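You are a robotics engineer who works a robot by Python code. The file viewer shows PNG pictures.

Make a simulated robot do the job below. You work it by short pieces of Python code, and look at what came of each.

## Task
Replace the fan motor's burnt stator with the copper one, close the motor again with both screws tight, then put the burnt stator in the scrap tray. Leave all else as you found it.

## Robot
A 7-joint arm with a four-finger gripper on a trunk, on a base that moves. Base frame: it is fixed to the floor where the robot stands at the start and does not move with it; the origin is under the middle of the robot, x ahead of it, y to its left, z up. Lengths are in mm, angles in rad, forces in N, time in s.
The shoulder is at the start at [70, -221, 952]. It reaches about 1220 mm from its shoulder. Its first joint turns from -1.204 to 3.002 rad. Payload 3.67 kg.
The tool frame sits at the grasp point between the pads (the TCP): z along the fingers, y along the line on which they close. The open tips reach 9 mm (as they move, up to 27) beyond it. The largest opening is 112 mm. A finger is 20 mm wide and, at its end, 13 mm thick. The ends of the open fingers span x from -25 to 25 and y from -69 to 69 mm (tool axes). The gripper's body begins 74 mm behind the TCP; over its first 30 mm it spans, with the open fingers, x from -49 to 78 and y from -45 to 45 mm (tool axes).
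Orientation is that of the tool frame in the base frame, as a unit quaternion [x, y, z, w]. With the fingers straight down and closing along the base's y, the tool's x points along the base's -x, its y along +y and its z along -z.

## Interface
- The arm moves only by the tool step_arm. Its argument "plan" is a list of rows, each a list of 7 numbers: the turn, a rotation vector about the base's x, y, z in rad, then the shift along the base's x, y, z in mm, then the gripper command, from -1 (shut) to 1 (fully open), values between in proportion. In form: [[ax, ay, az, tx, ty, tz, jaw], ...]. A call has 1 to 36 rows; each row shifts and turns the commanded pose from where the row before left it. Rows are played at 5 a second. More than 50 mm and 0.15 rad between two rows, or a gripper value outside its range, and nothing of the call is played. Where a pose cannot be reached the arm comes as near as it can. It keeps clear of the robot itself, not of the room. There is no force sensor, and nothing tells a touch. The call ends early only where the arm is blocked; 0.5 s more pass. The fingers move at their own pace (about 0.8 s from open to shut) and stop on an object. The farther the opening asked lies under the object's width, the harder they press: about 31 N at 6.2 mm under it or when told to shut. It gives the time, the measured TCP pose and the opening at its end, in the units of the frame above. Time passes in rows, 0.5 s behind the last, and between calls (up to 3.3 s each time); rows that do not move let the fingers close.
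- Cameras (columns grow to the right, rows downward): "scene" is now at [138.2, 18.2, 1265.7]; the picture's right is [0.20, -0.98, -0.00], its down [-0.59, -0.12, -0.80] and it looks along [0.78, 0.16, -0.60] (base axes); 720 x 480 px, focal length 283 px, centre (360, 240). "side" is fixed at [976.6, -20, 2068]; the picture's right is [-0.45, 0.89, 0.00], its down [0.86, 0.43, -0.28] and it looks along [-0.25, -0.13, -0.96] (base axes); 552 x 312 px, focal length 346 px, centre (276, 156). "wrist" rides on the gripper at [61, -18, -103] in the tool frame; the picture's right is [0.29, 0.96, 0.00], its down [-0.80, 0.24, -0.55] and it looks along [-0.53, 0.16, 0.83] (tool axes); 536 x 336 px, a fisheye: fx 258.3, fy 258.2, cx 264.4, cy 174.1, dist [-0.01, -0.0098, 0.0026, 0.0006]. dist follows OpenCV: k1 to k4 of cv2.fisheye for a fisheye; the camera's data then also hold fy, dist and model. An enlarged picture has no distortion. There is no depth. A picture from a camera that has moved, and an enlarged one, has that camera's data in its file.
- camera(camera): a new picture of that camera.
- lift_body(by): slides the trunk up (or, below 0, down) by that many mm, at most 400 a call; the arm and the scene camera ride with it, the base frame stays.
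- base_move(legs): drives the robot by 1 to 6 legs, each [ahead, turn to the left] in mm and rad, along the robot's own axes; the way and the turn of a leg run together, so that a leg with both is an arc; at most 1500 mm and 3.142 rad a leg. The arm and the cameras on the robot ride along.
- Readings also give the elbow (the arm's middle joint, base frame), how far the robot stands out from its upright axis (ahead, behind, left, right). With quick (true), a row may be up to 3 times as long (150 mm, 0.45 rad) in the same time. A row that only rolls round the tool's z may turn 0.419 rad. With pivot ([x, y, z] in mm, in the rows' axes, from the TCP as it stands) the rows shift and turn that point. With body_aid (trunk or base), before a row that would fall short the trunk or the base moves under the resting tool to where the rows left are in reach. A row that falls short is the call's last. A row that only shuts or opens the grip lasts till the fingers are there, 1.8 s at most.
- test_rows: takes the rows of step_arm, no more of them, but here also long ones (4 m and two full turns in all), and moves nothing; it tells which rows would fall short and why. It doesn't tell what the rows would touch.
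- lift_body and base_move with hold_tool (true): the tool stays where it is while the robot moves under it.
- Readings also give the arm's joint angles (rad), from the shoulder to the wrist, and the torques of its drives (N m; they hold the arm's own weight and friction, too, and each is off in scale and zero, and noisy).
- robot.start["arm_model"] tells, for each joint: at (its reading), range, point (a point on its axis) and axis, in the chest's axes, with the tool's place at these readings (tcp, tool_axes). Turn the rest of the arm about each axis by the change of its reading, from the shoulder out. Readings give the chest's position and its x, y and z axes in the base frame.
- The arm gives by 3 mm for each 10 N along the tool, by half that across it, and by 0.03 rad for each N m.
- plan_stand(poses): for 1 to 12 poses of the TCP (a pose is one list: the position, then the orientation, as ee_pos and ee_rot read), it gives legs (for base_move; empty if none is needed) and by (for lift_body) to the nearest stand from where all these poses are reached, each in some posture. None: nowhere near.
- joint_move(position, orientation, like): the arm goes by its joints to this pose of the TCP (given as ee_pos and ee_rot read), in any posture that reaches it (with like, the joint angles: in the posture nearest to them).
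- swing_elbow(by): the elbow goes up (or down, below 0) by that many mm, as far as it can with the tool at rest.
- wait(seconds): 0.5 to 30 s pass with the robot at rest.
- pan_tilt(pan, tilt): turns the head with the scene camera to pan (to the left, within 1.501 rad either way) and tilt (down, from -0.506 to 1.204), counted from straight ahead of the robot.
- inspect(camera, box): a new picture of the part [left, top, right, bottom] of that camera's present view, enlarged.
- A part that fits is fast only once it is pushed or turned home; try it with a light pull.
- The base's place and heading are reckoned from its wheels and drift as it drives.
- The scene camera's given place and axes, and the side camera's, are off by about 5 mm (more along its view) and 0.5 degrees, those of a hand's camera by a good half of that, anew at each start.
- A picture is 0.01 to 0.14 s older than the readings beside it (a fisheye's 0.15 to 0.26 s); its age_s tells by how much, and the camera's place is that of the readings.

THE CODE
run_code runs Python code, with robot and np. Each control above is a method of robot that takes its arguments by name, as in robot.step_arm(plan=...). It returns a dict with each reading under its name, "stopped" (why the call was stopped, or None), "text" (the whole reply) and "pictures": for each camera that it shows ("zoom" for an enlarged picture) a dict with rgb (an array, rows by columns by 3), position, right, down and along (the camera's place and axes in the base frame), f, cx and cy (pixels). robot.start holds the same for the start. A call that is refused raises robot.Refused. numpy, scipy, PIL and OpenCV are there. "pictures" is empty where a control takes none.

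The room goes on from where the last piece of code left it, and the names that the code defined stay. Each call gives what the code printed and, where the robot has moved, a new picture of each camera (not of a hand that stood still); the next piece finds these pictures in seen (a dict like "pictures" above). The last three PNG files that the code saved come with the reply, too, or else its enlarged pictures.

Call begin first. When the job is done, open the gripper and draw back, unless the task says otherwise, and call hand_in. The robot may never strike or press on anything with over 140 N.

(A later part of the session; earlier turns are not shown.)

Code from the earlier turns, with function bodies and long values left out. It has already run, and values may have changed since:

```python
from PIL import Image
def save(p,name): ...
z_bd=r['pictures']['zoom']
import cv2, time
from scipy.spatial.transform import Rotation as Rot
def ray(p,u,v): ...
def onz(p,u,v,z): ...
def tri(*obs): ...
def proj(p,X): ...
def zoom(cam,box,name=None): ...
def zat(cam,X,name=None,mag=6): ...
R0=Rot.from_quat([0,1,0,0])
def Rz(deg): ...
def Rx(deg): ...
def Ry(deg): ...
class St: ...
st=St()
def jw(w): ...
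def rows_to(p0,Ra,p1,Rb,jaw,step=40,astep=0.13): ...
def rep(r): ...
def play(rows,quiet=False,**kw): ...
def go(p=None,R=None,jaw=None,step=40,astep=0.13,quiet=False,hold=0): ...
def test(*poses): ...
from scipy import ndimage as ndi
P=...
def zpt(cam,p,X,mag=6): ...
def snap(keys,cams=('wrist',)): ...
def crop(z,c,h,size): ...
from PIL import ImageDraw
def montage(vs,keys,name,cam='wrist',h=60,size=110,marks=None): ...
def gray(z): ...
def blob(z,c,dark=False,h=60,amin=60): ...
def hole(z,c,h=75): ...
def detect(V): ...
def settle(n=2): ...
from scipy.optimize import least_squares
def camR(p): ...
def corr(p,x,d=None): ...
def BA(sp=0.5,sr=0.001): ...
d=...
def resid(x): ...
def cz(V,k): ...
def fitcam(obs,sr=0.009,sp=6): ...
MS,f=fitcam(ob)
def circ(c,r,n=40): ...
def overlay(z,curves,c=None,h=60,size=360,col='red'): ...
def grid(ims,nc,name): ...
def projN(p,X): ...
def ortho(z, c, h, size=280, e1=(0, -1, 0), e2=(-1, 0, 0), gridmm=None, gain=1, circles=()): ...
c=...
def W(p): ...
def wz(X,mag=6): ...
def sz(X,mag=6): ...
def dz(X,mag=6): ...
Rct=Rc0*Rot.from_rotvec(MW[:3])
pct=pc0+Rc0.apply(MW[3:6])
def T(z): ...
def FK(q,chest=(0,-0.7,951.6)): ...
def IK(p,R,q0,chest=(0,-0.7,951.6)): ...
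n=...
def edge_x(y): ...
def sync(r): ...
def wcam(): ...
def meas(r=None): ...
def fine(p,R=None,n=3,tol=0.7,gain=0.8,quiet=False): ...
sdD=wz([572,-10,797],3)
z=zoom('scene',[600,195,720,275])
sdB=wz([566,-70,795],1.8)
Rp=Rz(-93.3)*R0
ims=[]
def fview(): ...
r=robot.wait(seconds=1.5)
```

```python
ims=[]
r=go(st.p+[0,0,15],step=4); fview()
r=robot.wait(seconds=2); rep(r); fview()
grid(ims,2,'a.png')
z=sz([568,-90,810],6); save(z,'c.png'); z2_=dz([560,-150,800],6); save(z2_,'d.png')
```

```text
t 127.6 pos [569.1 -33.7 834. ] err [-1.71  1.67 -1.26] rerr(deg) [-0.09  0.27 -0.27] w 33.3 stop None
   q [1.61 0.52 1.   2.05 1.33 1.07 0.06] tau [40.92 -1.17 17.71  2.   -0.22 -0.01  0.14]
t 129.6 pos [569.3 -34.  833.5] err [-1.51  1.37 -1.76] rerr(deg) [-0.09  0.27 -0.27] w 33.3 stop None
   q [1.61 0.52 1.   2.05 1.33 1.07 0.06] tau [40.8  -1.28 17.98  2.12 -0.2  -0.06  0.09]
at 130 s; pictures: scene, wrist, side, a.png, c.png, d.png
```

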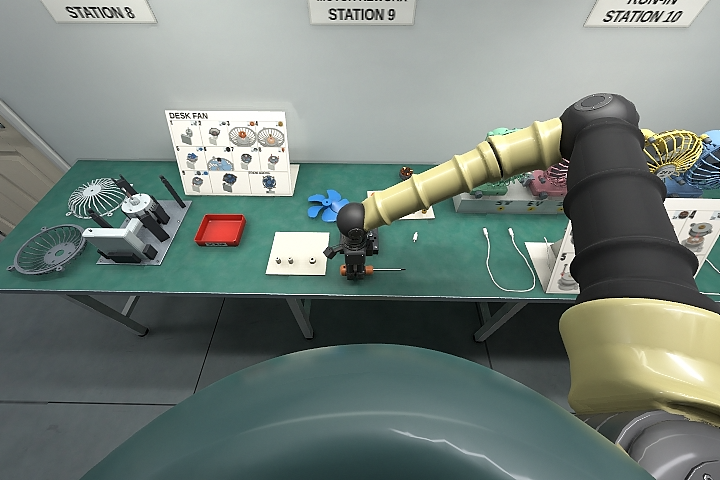

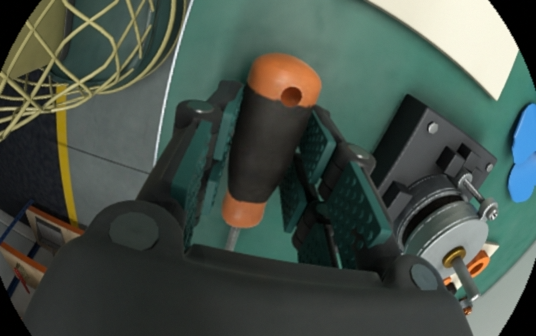

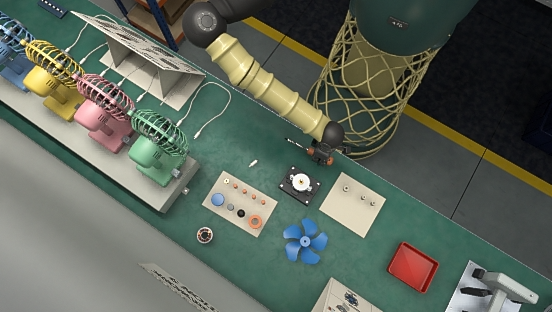

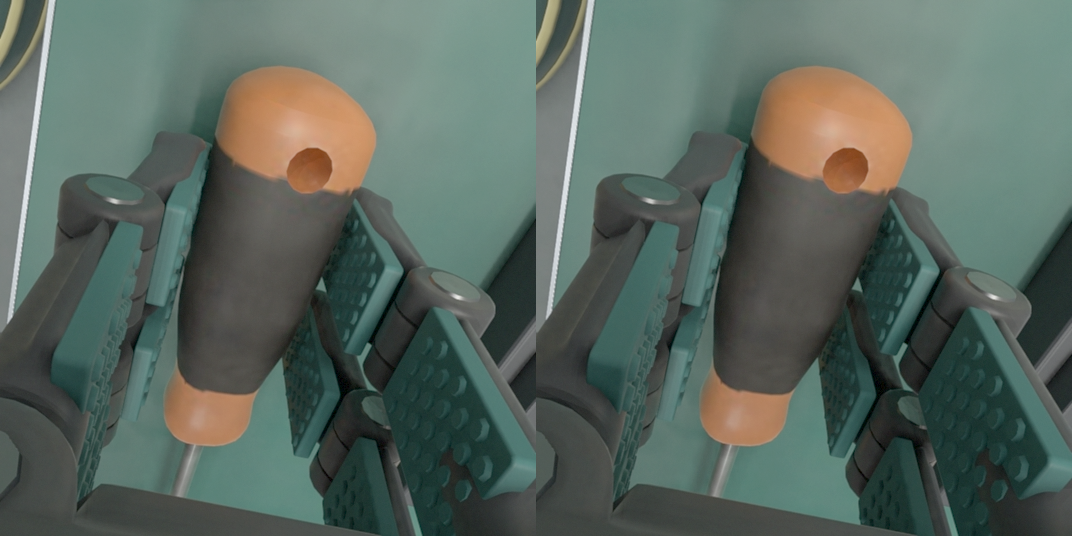

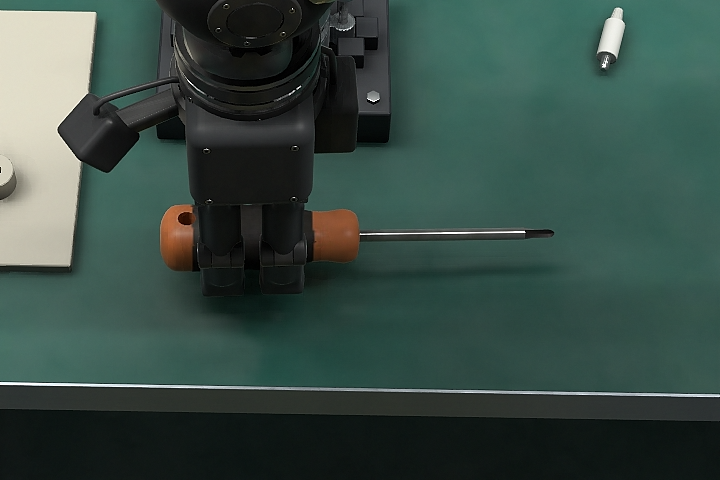

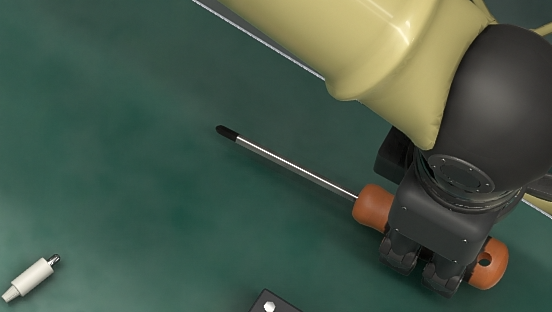

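```python
go([545,-200,840],step=20,quiet=True)
go([515,-290,840],Rz(-60)*R0,step=15,astep=0.08,quiet=True)
Re=Rz(-6.2)*R0
go([490,-301,835],Re,step=15,astep=0.08); fine([486,-301,830],Re)
z=wz([470,-300,782],2.2); ortho(z,[474,-300,781],70,size=700,gridmm=10).save('a.png')
z=sz([500,-300,790],5); save(z,'b.png')
```

```text
t 137.3 pos [ 489.1 -298.5  833.5] err [-0.9  2.5 -1.5] rerr(deg) [ 0.11 -0.01 -0.34] w 33.3 stop None
   q [ 1.92  1.    0.55  2.28  1.21  0.91 -1.72] tau [29.2  -8.41 13.95  2.84 -0.23  0.04  0.04]
fine: at [ 486.84 -299.86  830.98] err [0.84 1.14 0.98] cmd-off [ 0.48 -1.39  1.83] rerr [0.25 0.4  0.04] w 33.3
at 140 s; pictures: scene, wrist, side, a.png, b.png
```

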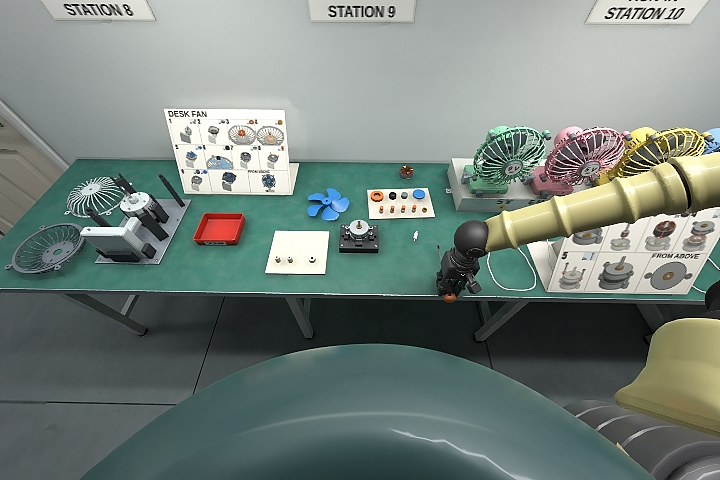

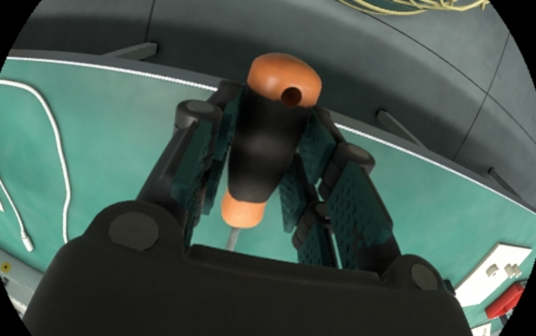

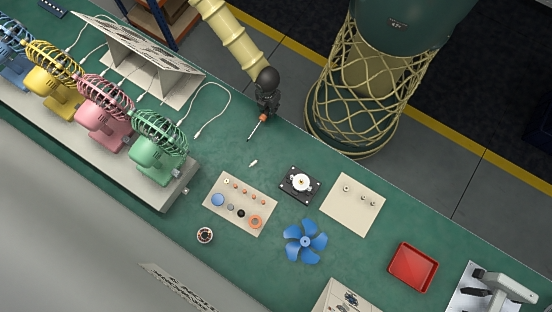

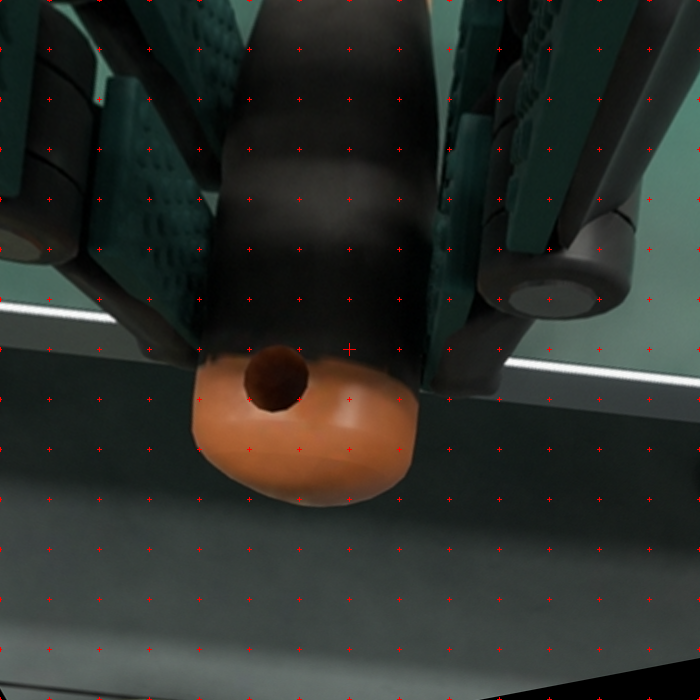

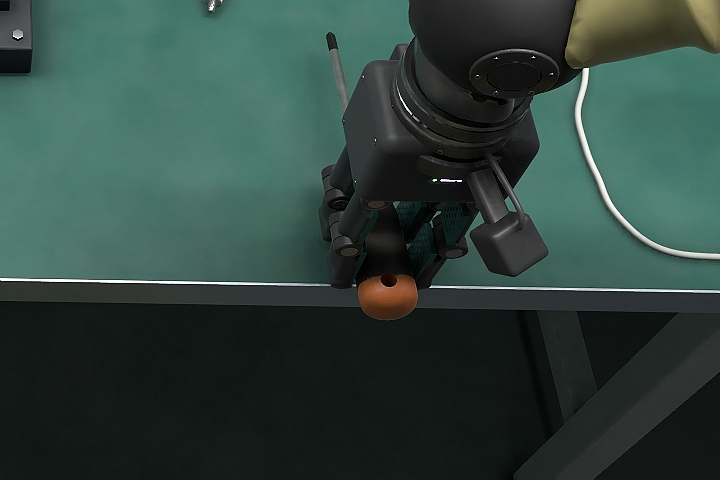

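```python
go(st.p+[-6.5,0.5,-14],step=4,quiet=True); fine([480,-300,815],Re)
go(st.p+[0,0,-3.5],step=1.5); fine([480,-300,810.8],Re)
go(jaw=jw(33),hold=2); go(jaw=jw(38),hold=3); r=robot.wait(seconds=1)
z=sz([500,-300,790],5); save(z,'b.png')
```

```text
fine: at [ 479.72 -299.55  815.6 ] err [-0.28  0.45  0.6 ] cmd-off [ 0.92 -2.83  0.56] rerr [-0.24  0.09  0.04] w 33.3
t 144.8 pos [ 479.  -299.5  811.5] err [-1.92  3.33 -0.56] rerr(deg) [ 0.03  0.19 -0.1 ] w 33.3 stop None
   q [ 1.88  0.99  0.55  2.27  1.15  0.89 -1.69] tau [28.43 -7.86 13.83  3.42 -0.2  -0.11  0.1 ]
fine: at [ 479.62 -299.62  811.05] err [-0.38  0.38  0.25] cmd-off [ 1.51 -2.77  0.74] rerr [-0.22  0.09  0.07] w 33.3
t 146.5 pos [ 479.8 -300.1  810.3] err [-1.71  2.67 -1.24] rerr(deg) [ 0.   -0.27 -0.33] w 33.3 stop None
   q [ 1.88  0.99  0.55  2.28  1.14  0.89 -1.68] tau [28.19 -7.77 13.25  3.77 -0.29 -0.16  0.04]
t 147.7 pos [ 479.9 -299.2  810.9] err [-1.61  3.57 -0.64] rerr(deg) [ 0.   -0.27 -0.33] w 38.0 stop None
   q [ 1.87  0.99  0.55  2.28  1.14  0.89 -1.67] tau [28.28 -7.82 13.35  3.66 -0.22 -0.08  0.09]
at 149 s; pictures: scene, wrist, side, b.png
```

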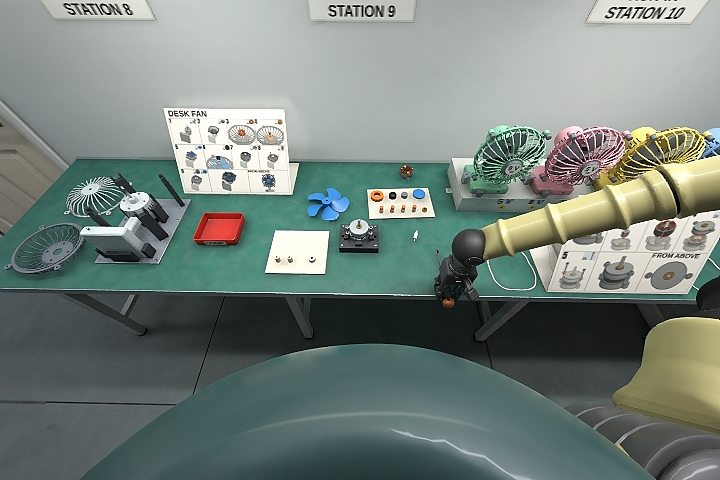

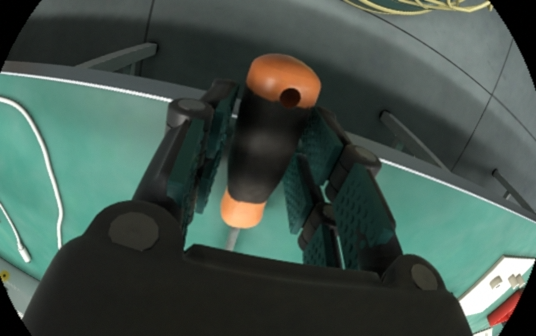

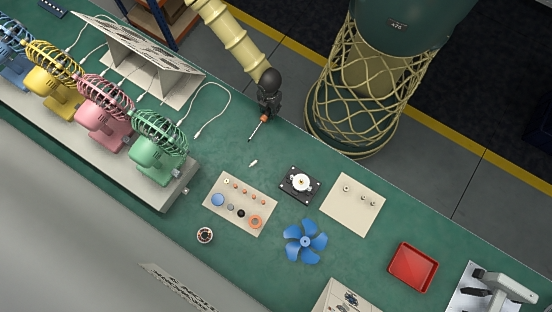

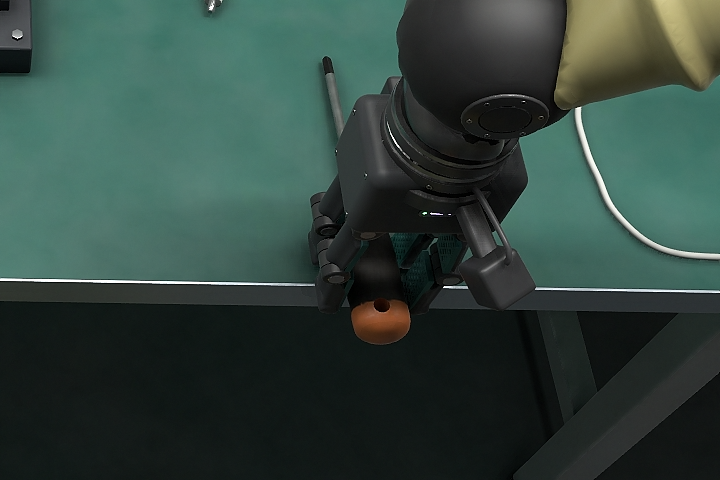

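```python
go(jaw=jw(60),hold=2,quiet=True)
go(st.p+[0,0,50],step=15,quiet=True)
go([540,-305,900],Re,quiet=True); settle(1)
e1=wz([520,-305,795],1.7)
go([550,-290,900],Rz(-96.2)*R0,jaw=1,quiet=True); settle(1)
e2=wz([530,-305,795],1.5)
save(e1,'a.png'); save(e2,'b.png'); print(e1['position'],e2['position'])
d=np.array([np.cos(np.radians(-6.2)),np.sin(np.radians(-6.2)),0]); n=np.array([-d[1],d[0],0])
c=np.array([480,-299.6,797])+50*d
A=ortho(e1,c,120,size=1200,e1=d,e2=-n,gridmm=10,gain=1.5).crop((0,450,1200,750)); Bq=ortho(e2,c,120,size=1200,e1=d,e2=-n,gridmm=10,gain=1.5).crop((0,450,1200,750))
grid([A,Bq],1,'c.png')
```

```text
Traceback (most recent call last):
  File "code35", line 7, in <module>
    e2=wz([530,-305,795],1.5)
  File "code16", line 5, in wz
    p=robot.camera(camera='wrist')['pictures']['wrist']; z=zpt('wrist',p,X,mag); return None if z is None else W(z)
                                                           ~~~^^^^^^^^^^^^^^^^^
  File "code9", line 11, in zpt
    return zoom(cam,[u-w,v-h,u+w,v+h])
  File "code3", line 28, in zoom
    r=robot.inspect(camera=cam,box=[float(b) for b in box]); z=r['pictures']['zoom']
Refused: -21.333333333333314 is not a number from 0 to 336
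at 157 s; pictures: scene, wrist, side, 351_zoom.png
```

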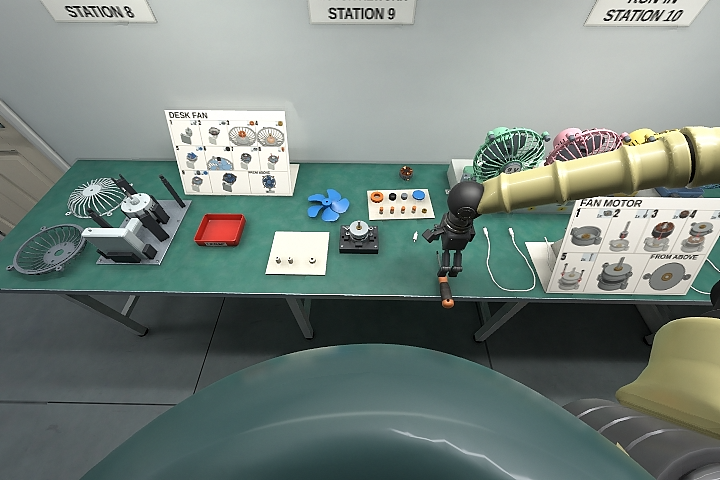

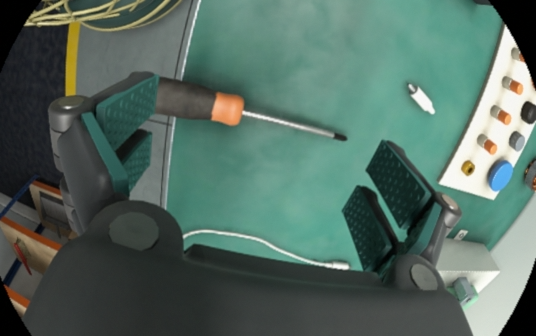

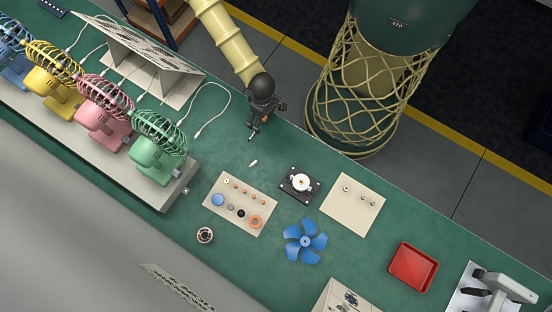

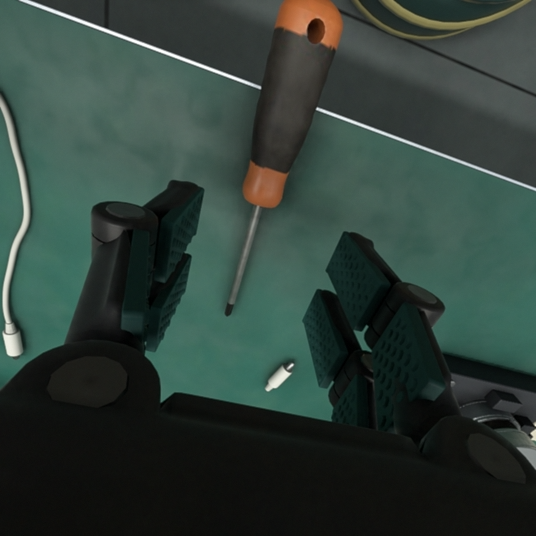

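```python
go([530,-255,880],Rz(-6.2)*Rx(-30)*Rz(-90)*R0,quiet=True); settle(1)
e2=wz([520,-305,795],1.65)
print(e1['position'],e2['position'])
d=np.array([np.cos(np.radians(-6.2)),np.sin(np.radians(-6.2)),0]); n=np.array([-d[1],d[0],0])
c=np.array([480,-299.6,797])+50*d
A=ortho(e1,c,120,size=1200,e1=d,e2=-n,gridmm=10,gain=1.5).crop((0,450,1200,750)); Bq=ortho(e2,c,120,size=1200,e1=d,e2=(0,0,-1),gridmm=10,gain=1.5).crop((0,450,1200,750))
grid([A,Bq],1,'c.png')
```

```text
[ 479.21 -313.77 1001.53] [ 523.07 -147.53  939.49]
at 160 s; pictures: scene, wrist, side, c.png
```

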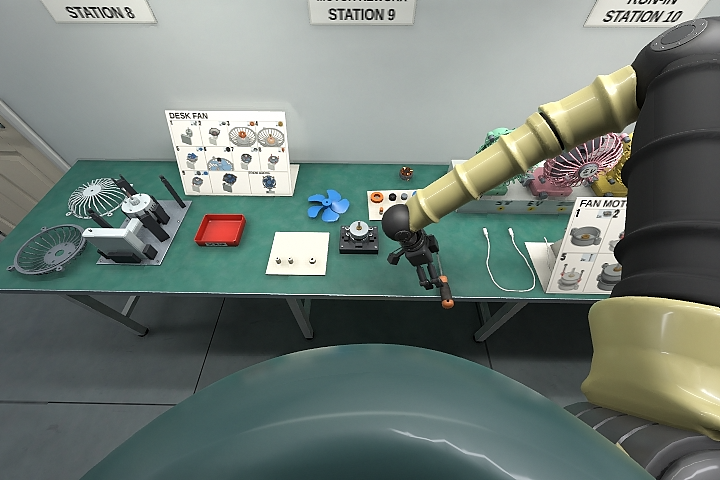

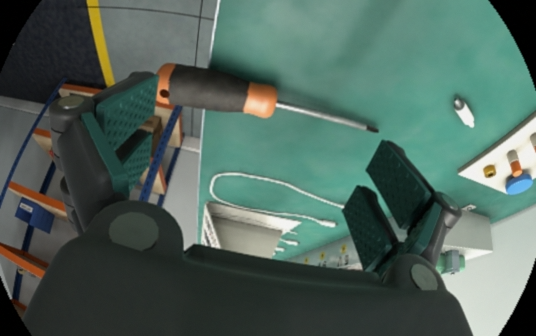

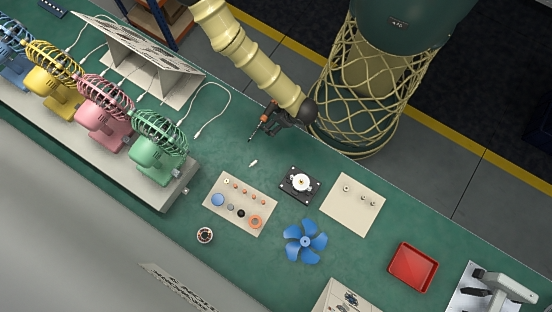

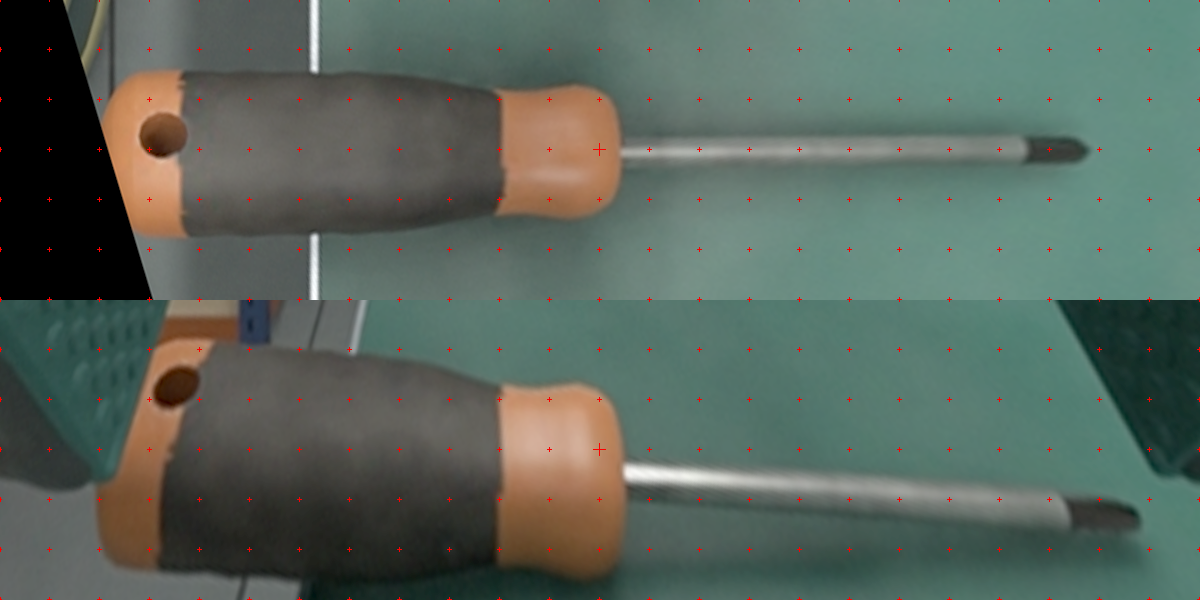

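```python
Rh=Rz(-5.8)*Ry(-86.4)*Rz(180)*R0
path=[([560,-300,910],Rz(-100)*R0),([560,-300,910],Rz(-186.2)*R0),([580,-310,905],Rz(-6.2)*Ry(-45)*Rz(180)*R0),([540,-310,895],Rh),([390,-291,865],Rh),([390,-291,802],Rh)]
tt=robot.test_rows(plan=[[*map(float,(b[1]*a[1].inv()).as_rotvec()),*map(float,np.array(b[0])-np.array(a[0])),0.] for a,b in zip([(st.p,st.R)]+path[:-1],path)])['text']; print(tt)
if 'every row' in tt:
    for p,R in path[:4]: r=go(p,R,jaw=jw(56),step=30,astep=0.12); print(r['elbow'])
```

```text
every row is in reach
t 161.1 pos [ 560.6 -297.5  909.3] err [ 0.6  2.5 -0.7] rerr(deg) [-0.1  -0.24 -0.39] w 56.2 stop None
   q [ 1.98  1.01  0.69  2.2   1.43  1.02 -0.26] tau [ 29.96 -10.63  16.39   0.17  -0.13  -0.17   0.07]
[354.9, -649.2, 1387.9]
t 164.1 pos [ 560.5 -298.1  909.1] err [ 0.5  1.9 -0.9] rerr(deg) [ 0.01  0.23 -0.45] w 56.2 stop None
   q [1.94 1.03 0.75 2.2  1.43 1.06 1.24] tau [29.53 -9.5  17.29  0.64 -0.14 -0.18  0.09]
[344.9, -654.9, 1371.0]
t 165.9 pos [ 578.9 -307.2  903.1] err [-1.1  2.8 -1.9] rerr(deg) [ 0.33  0.23 -0.25] w 56.2 stop None
   q [1.72 1.16 0.75 2.41 0.2  1.16 1.86] tau [23.81 -4.55 14.47  5.52 -1.35  0.21  0.09]
[303.9, -691.7, 1300.5]
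t 167.8 pos [ 538.1 -305.5  894.6] err [-1.9  4.5 -0.4] rerr(deg) [0.08 0.21 0.2 ] w 56.2 stop None
   q [ 1.34  1.06  0.69  2.33 -0.83  1.68  2.18] tau [22.01  5.23 10.19  9.18 -1.71  0.98  0.08]
[332.2, -664.5, 1205.0]
at 168 s; pictures: scene, wrist, side
```

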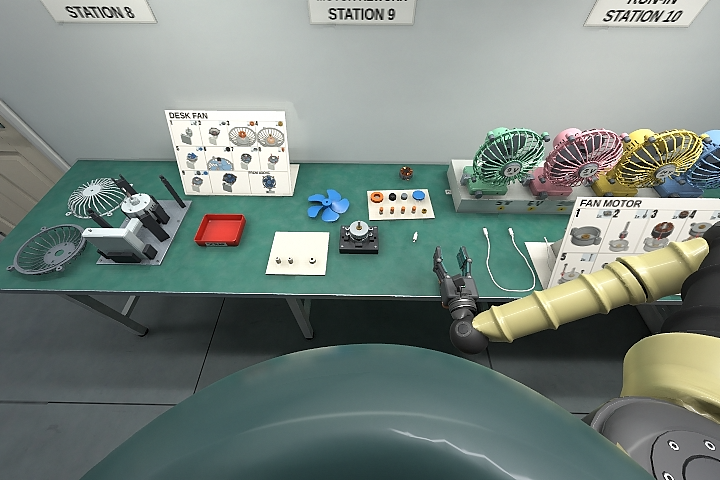

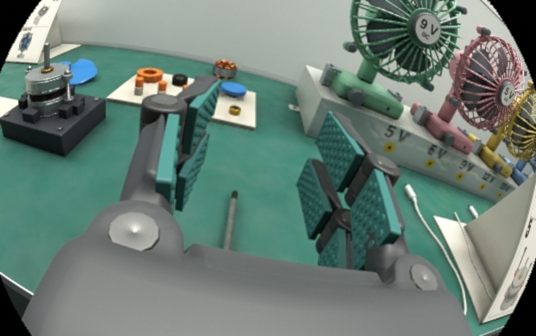

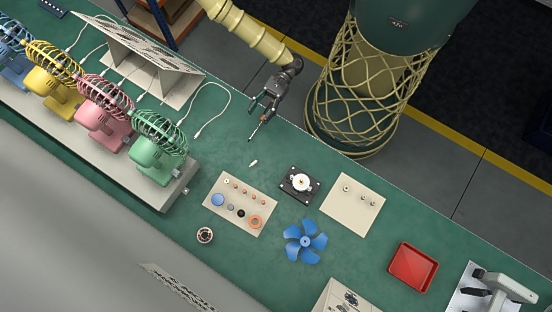

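```python
go([390,-292,865],Rh,step=25); go([390,-293,803],Rh,step=15)
dh=Rh.apply([0,0,1]); G=np.array([442.2,-296.1,796.2])
fine(G-50*dh,Rh)
ez=wz([520,-305,795],2.5)
ax=[np.array([480,-299.6,0])+(50+s)*d+nn*n+[0,0,zz] for s,nn,zz in [(-100,-0.7,796.9),(108,0.9,783.6)]]
m,Rm=meas()
im=overlay(ez,[ax]); dd=ImageDraw.Draw(im); dd.line([tuple(proj(T(ez),[0,0,zz])) for zz in (30,250)],fill='cyan'); im.save('a.png')
save(dz([430,-296,797],6),'b.png')
```

```text
t 169.6 pos [ 388.6 -290.5  865.5] err [-1.4  1.5  0.5] rerr(deg) [0.07 0.21 0.04] w 56.2 stop None
   q [ 0.95  1.11  0.77  2.42 -1.15  1.85  2.06] tau [13.18 13.5   4.87 12.75 -1.68  0.66  0.13]
t 171.0 pos [ 390.9 -289.5  802.3] err [ 0.9  3.5 -0.7] rerr(deg) [0.07 0.13 0.04] w 56.2 stop None
   q [ 0.83  1.05  0.85  2.27 -1.15  1.84  2.12] tau [13.69 15.93  5.21 12.93 -1.6   0.77  0.07]
fine: at [ 392.4  -290.19  799.51] err [-0.16  0.87  0.17] cmd-off [-0.79 -2.94  0.98] rerr [ 0.04  0.19 -0.06] w 56.2
at 174 s; pictures: scene, wrist, side, a.png, b.png
```

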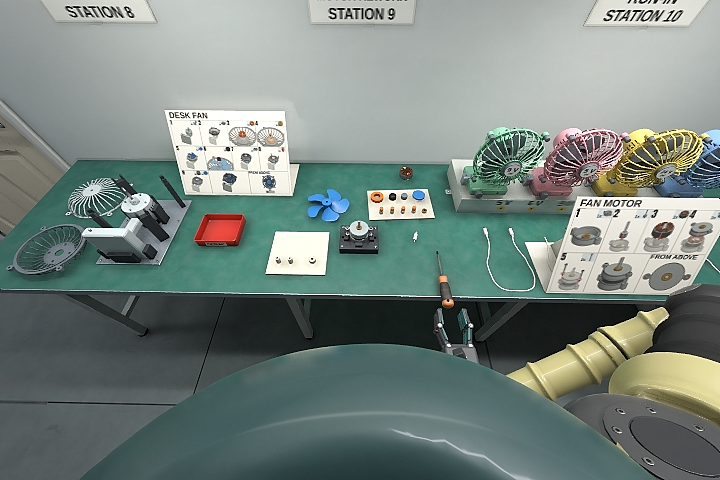

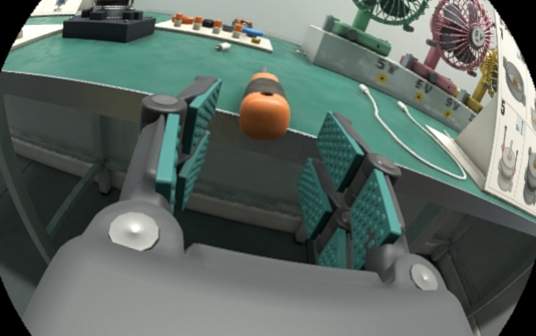

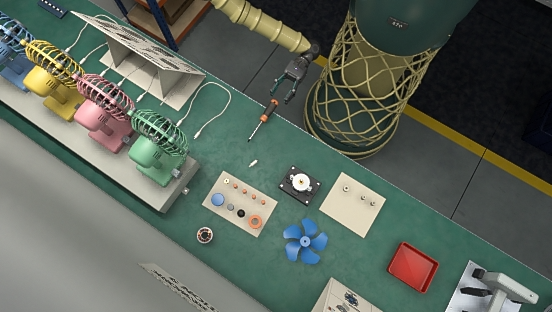

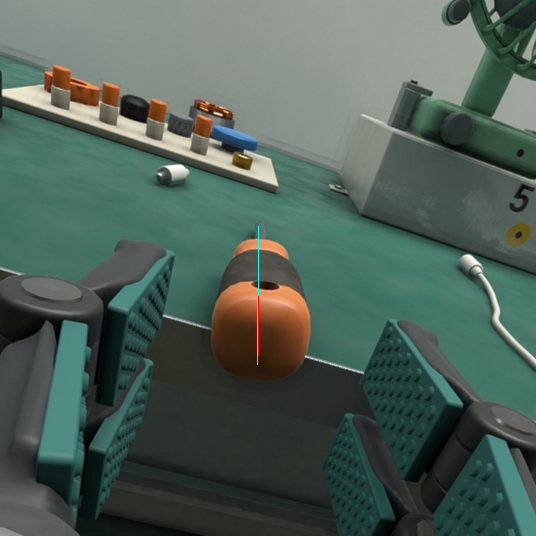

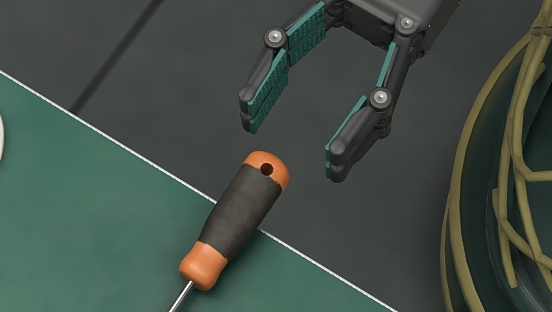

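```python
G=np.array([442.0,-296.6,796.2])
go(st.p+42*dh,step=8,jaw=jw(46),quiet=True); fine(G-7*dh,Rh)
go(st.p+7*dh,step=2,quiet=True); fine(G,Rh)
save(dz([460,-296,797],6),'b.png')
ez=wz([520,-305,795],2.5)
im=overlay(ez,[]); dd=ImageDraw.Draw(im); dd.line([tuple(proj(T(ez),[0,0,zz])) for zz in (-12,196)],fill='cyan'); im.save('a.png')
```

```text
fine: at [ 436.16 -295.75  796.77] err [1.11 0.15 0.13] cmd-off [ 0.83 -5.08  0.49] rerr [0.19 0.19 0.  ] w 46.1
fine: at [ 442.01 -297.02  796.47] err [ 0.01 -0.42  0.27] cmd-off [ 0.83 -5.08  0.49] rerr [0.07 0.23 0.06] w 46.1
at 179 s; pictures: scene, wrist, side, b.png, a.png
```

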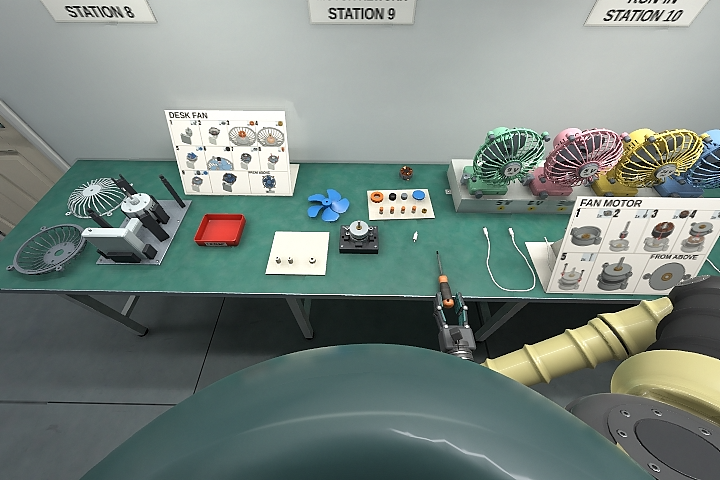

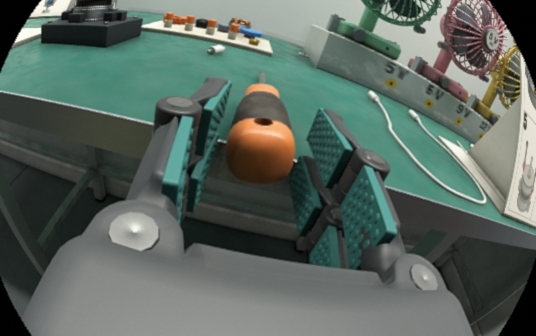

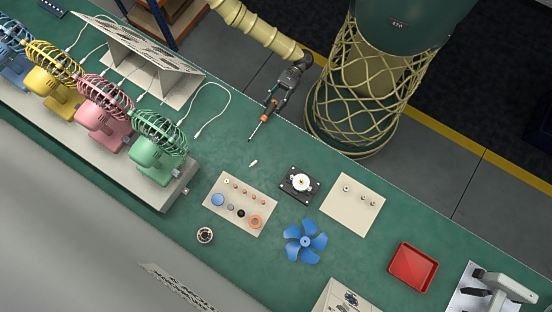

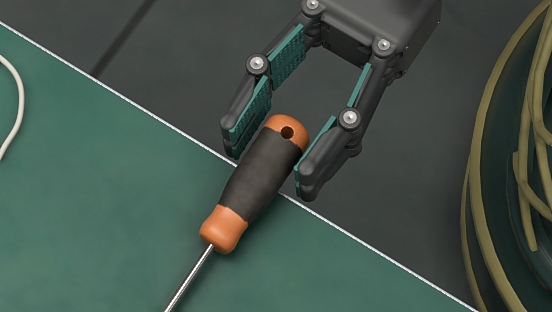

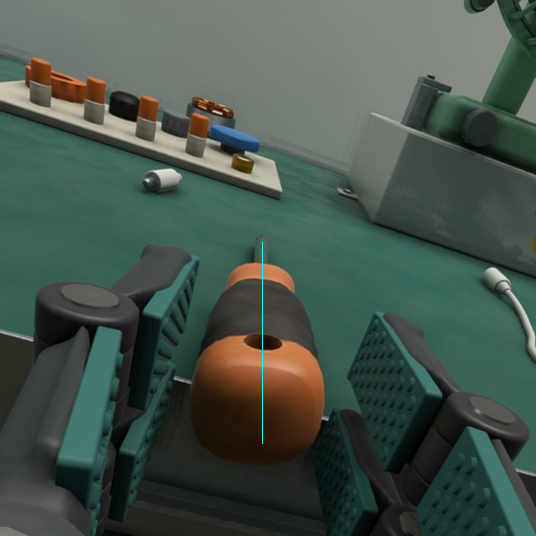

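```python
ims=[]
def tview():
    z=T(zoom('wrist',[200,40,330,200])); im=overlay(z,[]); dd=ImageDraw.Draw(im); dd.line([tuple(proj(z,[0,0,zz])) for zz in (-12,196)],fill='cyan'); ims.append(im); return z
go(st.p+[0,1.0,0],quiet=True)
r=go(jaw=-1); r=robot.wait(seconds=1); tview(); sd_park=meas(); sd_park_cmd=(st.p.copy(),st.R); print(sd_park[0])
r=go(st.p+[0,0,6],step=2); tview()
r=go(st.p+[0,0,8],step=2); r=robot.wait(seconds=2); tview()
grid(ims,3,'a.png')
```

```text
t 180.4 pos [ 443.7 -295.9  795.6] err [ 0.87  4.78 -1.09] rerr(deg) [0.16 0.12 0.28] w 31.5 stop None
   q [ 0.89  1.05  0.89  2.23 -1.07  1.75  2.16] tau [15.44 15.37  6.61 10.88 -1.3   0.93  0.05]
[ 443.48 -296.28  796.59]
t 182.5 pos [ 443.5 -295.3  801.1] err [ 0.67  5.38 -1.59] rerr(deg) [0.16 0.37 0.12] w 31.5 stop None
   q [ 0.89  1.06  0.89  2.25 -1.06  1.75  2.15] tau [16.37 14.33  7.1  12.05 -1.92  0.94  0.12]
t 183.7 pos [ 443.9 -295.8  809.6] err [ 1.07  4.88 -1.09] rerr(deg) [0.16 0.29 0.12] w 31.5 stop None
   q [ 0.9   1.07  0.89  2.26 -1.06  1.75  2.14] tau [15.99 14.46  6.87 12.29 -1.81  0.91  0.18]
at 186 s; pictures: scene, wrist, side, a.png
```

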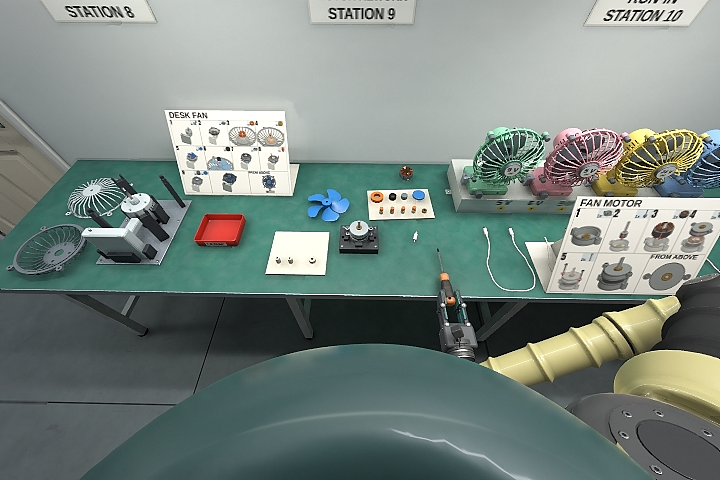

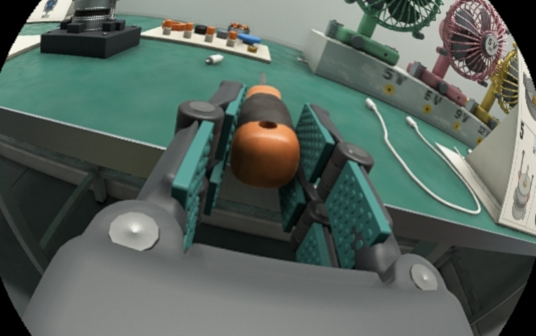

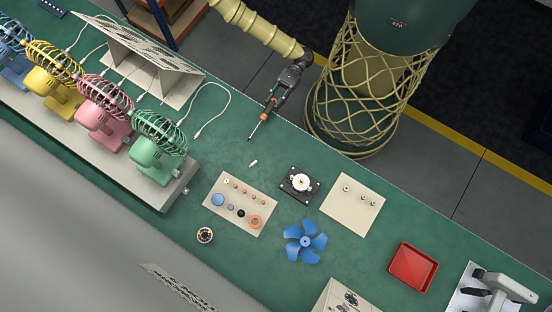

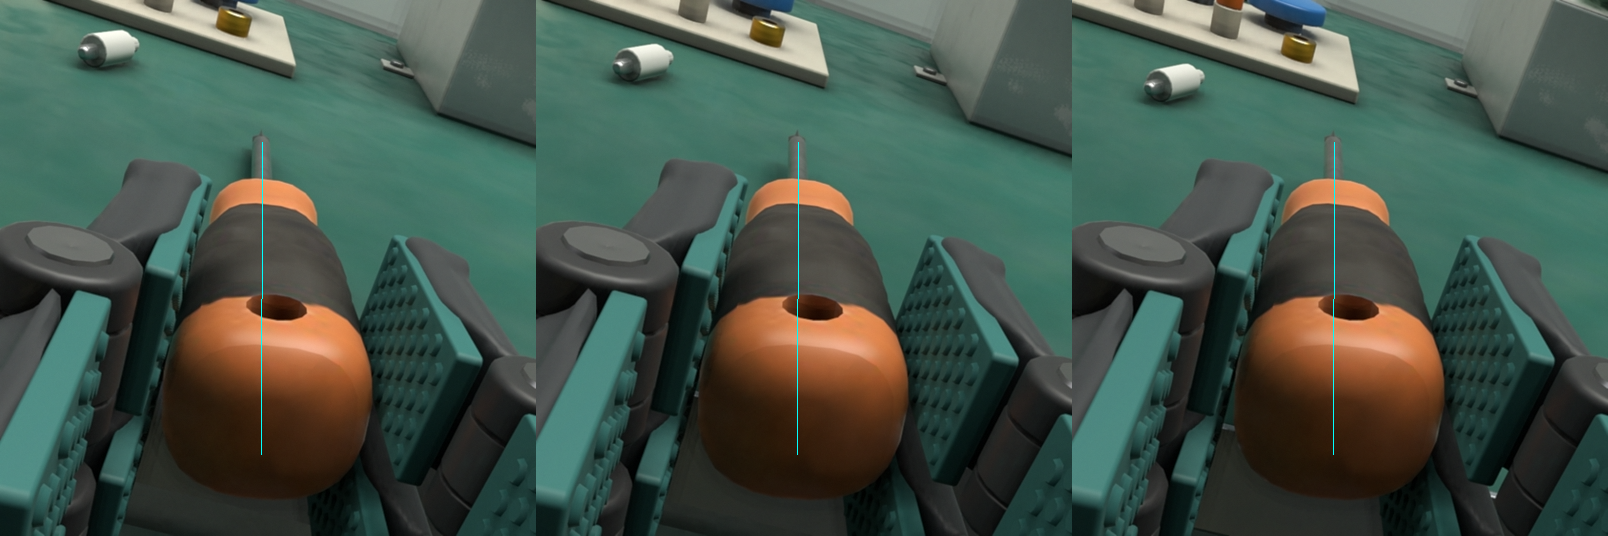

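```python
def testpath(path):
    tt=robot.test_rows(plan=[[*map(float,(b[1]*a[1].inv()).as_rotvec()),*map(float,np.array(b[0])-np.array(a[0])),float(st.jaw)] for a,b in zip([(st.p,st.R)]+path[:-1],path)])['text']; print(tt); return 'every row' in tt
up_path=[([445,-300,850],Rh),([540,-305,900],Rh),([620,-300,985],Rz(-6.2)*Ry(-45)*Rz(180)*R0),([640,-200,1080],Rz(-186.2)*R0)]
if testpath(up_path):
    for p,R in up_path: r=go(p,R,step=15,astep=0.07)
ims=[]; tview(); grid(ims,1,'a.png')
```

```text
every row is in reach
t 186.6 pos [ 446.2 -297.6  848.8] err [ 1.2  2.4 -1.2] rerr(deg) [ 0.15  0.12 -0.04] w 31.5 stop None
   q [ 0.95  1.12  0.89  2.34 -1.06  1.73  2.1 ] tau [15.23 13.23  7.64 11.89 -1.91  0.95  0.13]
t 188.6 pos [ 540.7 -302.   899.3] err [ 0.7  3.  -0.7] rerr(deg) [0.15 0.12 0.12] w 31.5 stop None
   q [ 1.11  1.16  0.98  2.34 -0.87  1.57  2.07] tau [19.12 10.25 11.76 10.2  -2.05  0.94  0.13]
t 191.3 pos [ 619.6 -296.9  985.5] err [-0.4  3.1  0.5] rerr(deg) [ 0.06 -0.01 -0.23] w 31.5 stop None
   q [1.57 1.23 1.17 2.41 0.44 1.22 1.6 ] tau [24.18 -0.84 17.28  3.79 -1.53 -0.09  0.11]
t 194.2 pos [ 638.9 -195.9 1079.5] err [-1.1  4.1 -0.5] rerr(deg) [ 0.    0.   -0.34] w 31.5 stop None
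   q [1.75 0.92 1.36 2.08 1.63 1.46 1.26] tau [36.77 -3.95 20.66 -1.85 -0.31 -0.15  0.11]
at 194 s; pictures: scene, wrist, side, a.png
```

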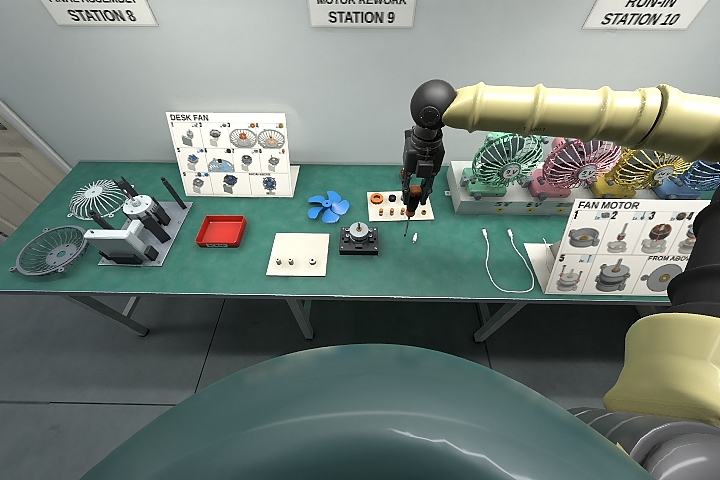

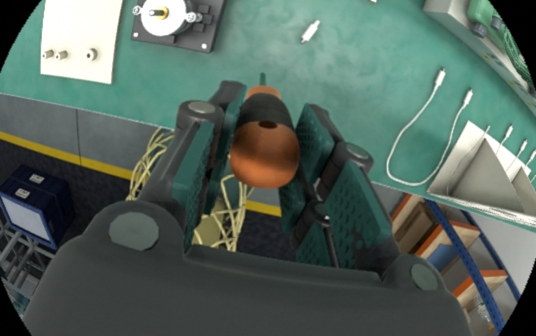

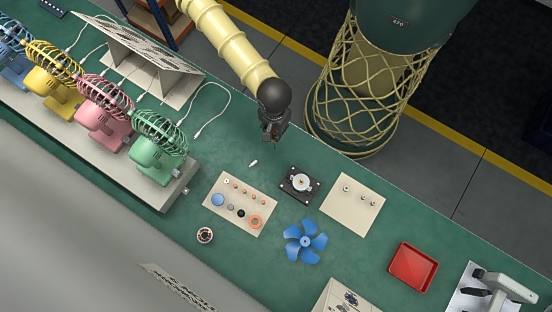

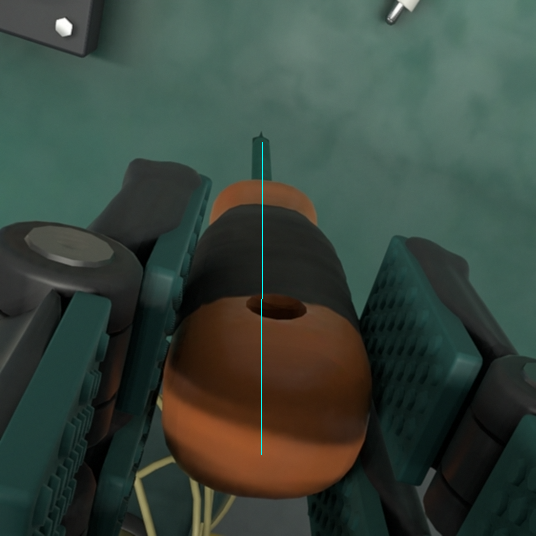

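```python
q0=np.array(st.last['joint angles'])
for dzz in (0,100,150,200,340):
    q,e=IK(np.array([700,-60,1058.]),Rz(-120)*R0,q0,(0,0,951.6+dzz)); print(dzz,q,round(e,3),FK(q,(0,0,951.6+dzz))[2][3])
r=robot.lift_body(by=-220,hold_tool=True); st.last=r; rep(r); print(r['elbow'])
r=robot.pan_tilt(pan=-0.13,tilt=0.72)
```

```text
0 [1.96 0.56 1.69 1.66 1.95 1.86 0.13] 0.0 [ 492.13 -468.36 1131.68]
100 [1.88 0.6  1.62 1.77 1.87 1.73 0.15] 0.0 [ 496.14 -487.1  1190.92]
150 [1.84 0.62 1.58 1.81 1.83 1.67 0.16] 0.0 [ 498.24 -493.26 1221.21]
200 [1.8  0.63 1.53 1.84 1.78 1.61 0.17] 0.0 [ 500.6  -497.36 1251.73]
340 [1.69 0.63 1.4  1.88 1.63 1.45 0.19] 0.0 [ 509.16 -498.3  1336.9 ]
t 197.9 pos [ 639.2 -195.6 1079.6] err [-0.8  4.4 -0.4] rerr(deg) [ 0.    0.   -0.22] w 31.5 stop None
   q [1.99 0.89 1.51 1.98 1.92 1.71 1.22] tau [36.52 -8.48 20.58 -6.81 -0.16  0.02  0.11]
[395.0, -606.0, 1222.4]
at 199 s; pictures: scene, wrist, side
```

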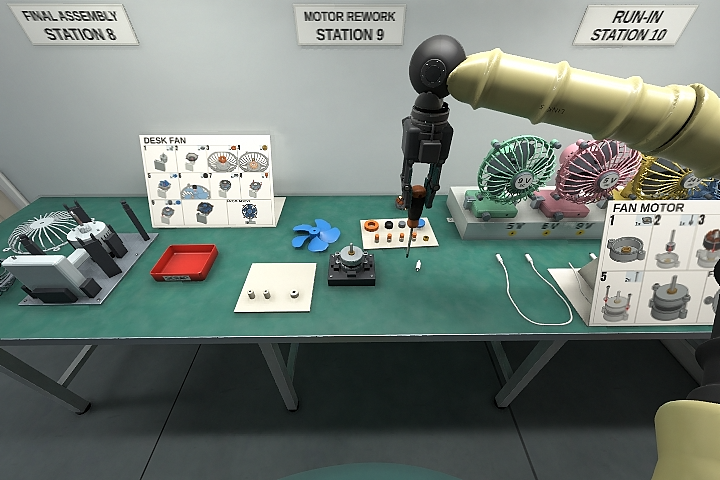

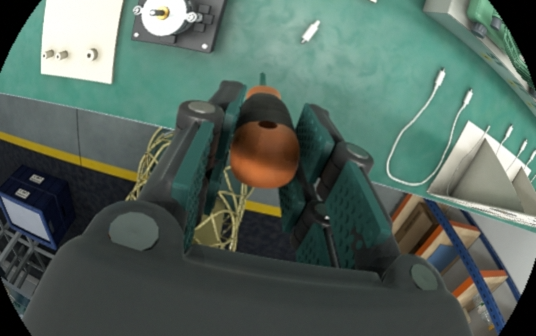

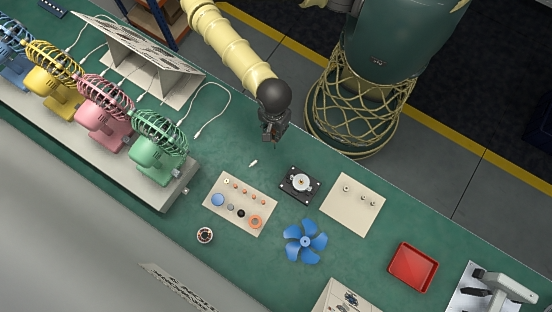

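```python
BK=['b1','b2','b3','b4']
def bolts(z,tol,keys=BK,cam='wrist'):
    det={}
    for k in keys:
        c=proj(z,P[k]); H,Wd=z['rgb'].shape[:2]
        e=np.array([proj(z,X) for X in circ(P[k],3.4,13)]); area=cv2.contourArea(e.astype('float32')); rad=np.sqrt(area/np.pi)
        if not(rad<c[0]<Wd-rad and rad<c[1]<H-rad): continue
        g=gray(z); h=rad*1.4+tol; x0=int(max(0,c[0]-h));y0=int(max(0,c[1]-h)); s=g[y0:int(c[1]+h)+1,x0:int(c[0]+h)+1]
        bg=np.percentile(s,35); best=None
        for fr in (0.3,0.15,0.5):
            m=ndi.binary_fill_holes(s>bg+max(12,fr*(s.max()-bg))); L,nn=ndi.label(m)
            for i in range(1,nn+1):
                ys,xs=np.nonzero(L==i)
                if len(xs)<0.6*area or len(xs)>1.35*area or xs.min()==0 or ys.min()==0 or xs.max()==s.shape[1]-1 or ys.max()==s.shape[0]-1: continue
                C=np.cov(np.c_[xs,ys].T); Ce=np.cov(e[:-1].T,bias=True)/2
                ev=np.linalg.eigvals(np.linalg.inv(Ce)@C).real
                if ev.min()<0.68 or ev.max()>1.4 or ev.max()/ev.min()>1.3: continue
                q=np.array([xs.mean()+x0,ys.mean()+y0]); dd=np.linalg.norm(q-c)
                if dd<tol and (best is None or dd<best[0]): best=(dd,q)
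            if best: break
        if best: det[k]=best[1]
    return det
def corrd(p,d):
    q=dict(p); M=Rot.from_rotvec(d[:3]).as_matrix()@camR(p); q['position']=np.array(p['position'])+d[3:]; q['right'],q['down'],q['along']=M.T; return q
def pnp(obs,sr=0.0012,sp=0.6,spx=0.4,d0=np.zeros(6)):
    def f(d): return np.concatenate([(proj(corrd(z,d),P[k])-q)/spx for z,k,q in obs]+[(d[:3]-d0[:3])/sr,(d[3:]-d0[3:])/sp])
    s=least_squares(f,np.zeros(6),x_scale=[1e-3]*3+[1]*3); return s.x,np.abs(s.fun[:-6]).max()*spx if obs else 0
def tool_of(z):
    R=Rot.from_matrix(camR(z))*Rct.inv(); return np.array(z['position'])-R.apply(pct),R
def loc(keys=BK,quiet=True):
    p=W(wcam()); uv=np.array([proj(p,P[k]) for k in keys])
    ok=(uv[:,0]>10)&(uv[:,0]<526)&(uv[:,1]>8)&(uv[:,1]<270); uv=uv[ok]
    zs=[]
    if len(uv):
        lo_=uv.min(0)-10;hi_=uv.max(0)+10; h=max(45,(hi_-lo_).max()/2)
        if h<80:
            c=(lo_+hi_)/2; c=np.clip(c,h,[536-h,336-h]); zs=[(W(zoom('wrist',[*(c-h),*(c+h)])),keys)]
        else:
            for k,o in zip(keys,ok):
                if o:
                    c=np.clip(proj(p,P[k]),45,[491,291]); zs.append((W(zoom('wrist',[*(c-45),*(c+45)])),[k]))
    obs=[]
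    for z,ks in zs:
        tol=3.0*z['f']/np.dot(P[ks[0]]-z['position'],z['along'])
        for k,q in bolts(z,tol,[k for k in ks if k[0]=='b']).items(): obs.append((z,k,q))
        for k in ks:
            if k[0]=='h':
                q=hole(z,proj(z,P[k]),h=tol*3)
                if q is not None and np.linalg.norm(q-proj(z,P[k]))<tol: obs.append((z,k,q))
    d,res=pnp(obs); pc=corrd(p,d); tp,tR=tool_of(pc)
    L=St(); L.p=tp;L.R=tR;L.d=d;L.n=len(obs);L.res=res;L.z=corrd(zs[0][0],d) if zs else None;L.cam=pc;L.keys=[o[1] for o in obs]
    if not quiet: print('loc',tp,L.keys,'res %.2f'%res,'d',np.degrees(d[:3]),d[3:])
    return L
def lz(L,X,mag=6):
    z=zpt('wrist',L.cam,X,mag); return None if z is None else corrd(W(z),L.d)
def sloc(X=(700,-58,850)):
    z=sz(X,6); det=bolts(z,10); d,res=pnp([(z,k,q) for k,q in det.items()],sr=0.005,sp=1.5); z=corrd(z,d); z['n']=len(det); z['res']=res; z['d']=d; return z
TIP=np.array([0,0,195.])
go([690,-150,1085],quiet=True)
tv=[];ims=[];ims2=[]
for yaw in (-240,-186,-150,-96,-60,-6,30):
    go([690,-140,1068],Rz(yaw)*R0,quiet=True); settle(0.5)
    L=loc(quiet=False); z=sloc((690,-95,850)); X=L.p+L.R.apply(TIP); tv.append((L,z)); print('   scene',z['n'],z['res'])
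    ims.append(ortho(z,X,12,size=300,e1=(0,-1,0),e2=(0,0,-1),gridmm=2,gain=1.8))
zt=T(zoom('wrist',[218,30,307,119])); ims.append(crop(zt,proj(zt,TIP),40,300).point(lambda v:int(255*(v/255)**0.55)))
grid(ims,4,'a.png')
```

```text
loc [ 690.06 -136.17 1067.22] ['b1', 'b4'] res 0.10 d [-0.01 -0.05  0.  ] [ 0.62 -0.12 -0.08]
   scene 4 0.1109227125402299
loc [ 689.98 -136.4  1067.59] ['b1', 'b2', 'b4'] res 0.30 d [-0.02  0.08  0.01] [-0.79 -0.33  0.17]
   scene 4 0.15517664779298457
loc [ 689.5  -135.88 1067.66] ['b2', 'b3', 'b4'] res 0.18 d [ 0.    0.04 -0.01] [-0.38 -0.09  0.43]
   scene 4 0.09917433979404677
loc [ 690.3  -135.86 1067.57] ['b3', 'b4'] res 0.13 d [ 0.03 -0.02  0.02] [ 0.26  0.38 -0.03]
   scene 4 0.16123954271319008
loc [ 689.7  -135.43 1067.83] ['b1', 'b3', 'b4'] res 0.14 d [ 0.02 -0.06 -0.01] [ 0.77  0.31 -0.22]
   scene 4 0.14289998035755502
loc [ 690.57 -135.56 1067.18] ['b1', 'b2', 'b3'] res 0.32 d [-0.01 -0.04 -0.04] [ 0.29 -0.38  0.52]
   scene 4 0.1514945346901868
loc [ 689.08 -136.11 1067.74] ['b2', 'b3'] res 0.17 d [-0.03 -0.04 -0.03] [ 0.52 -0.18 -0.26]
   scene 4 0.09611530698137472
at 215 s; pictures: scene, wrist, side, a.png
```

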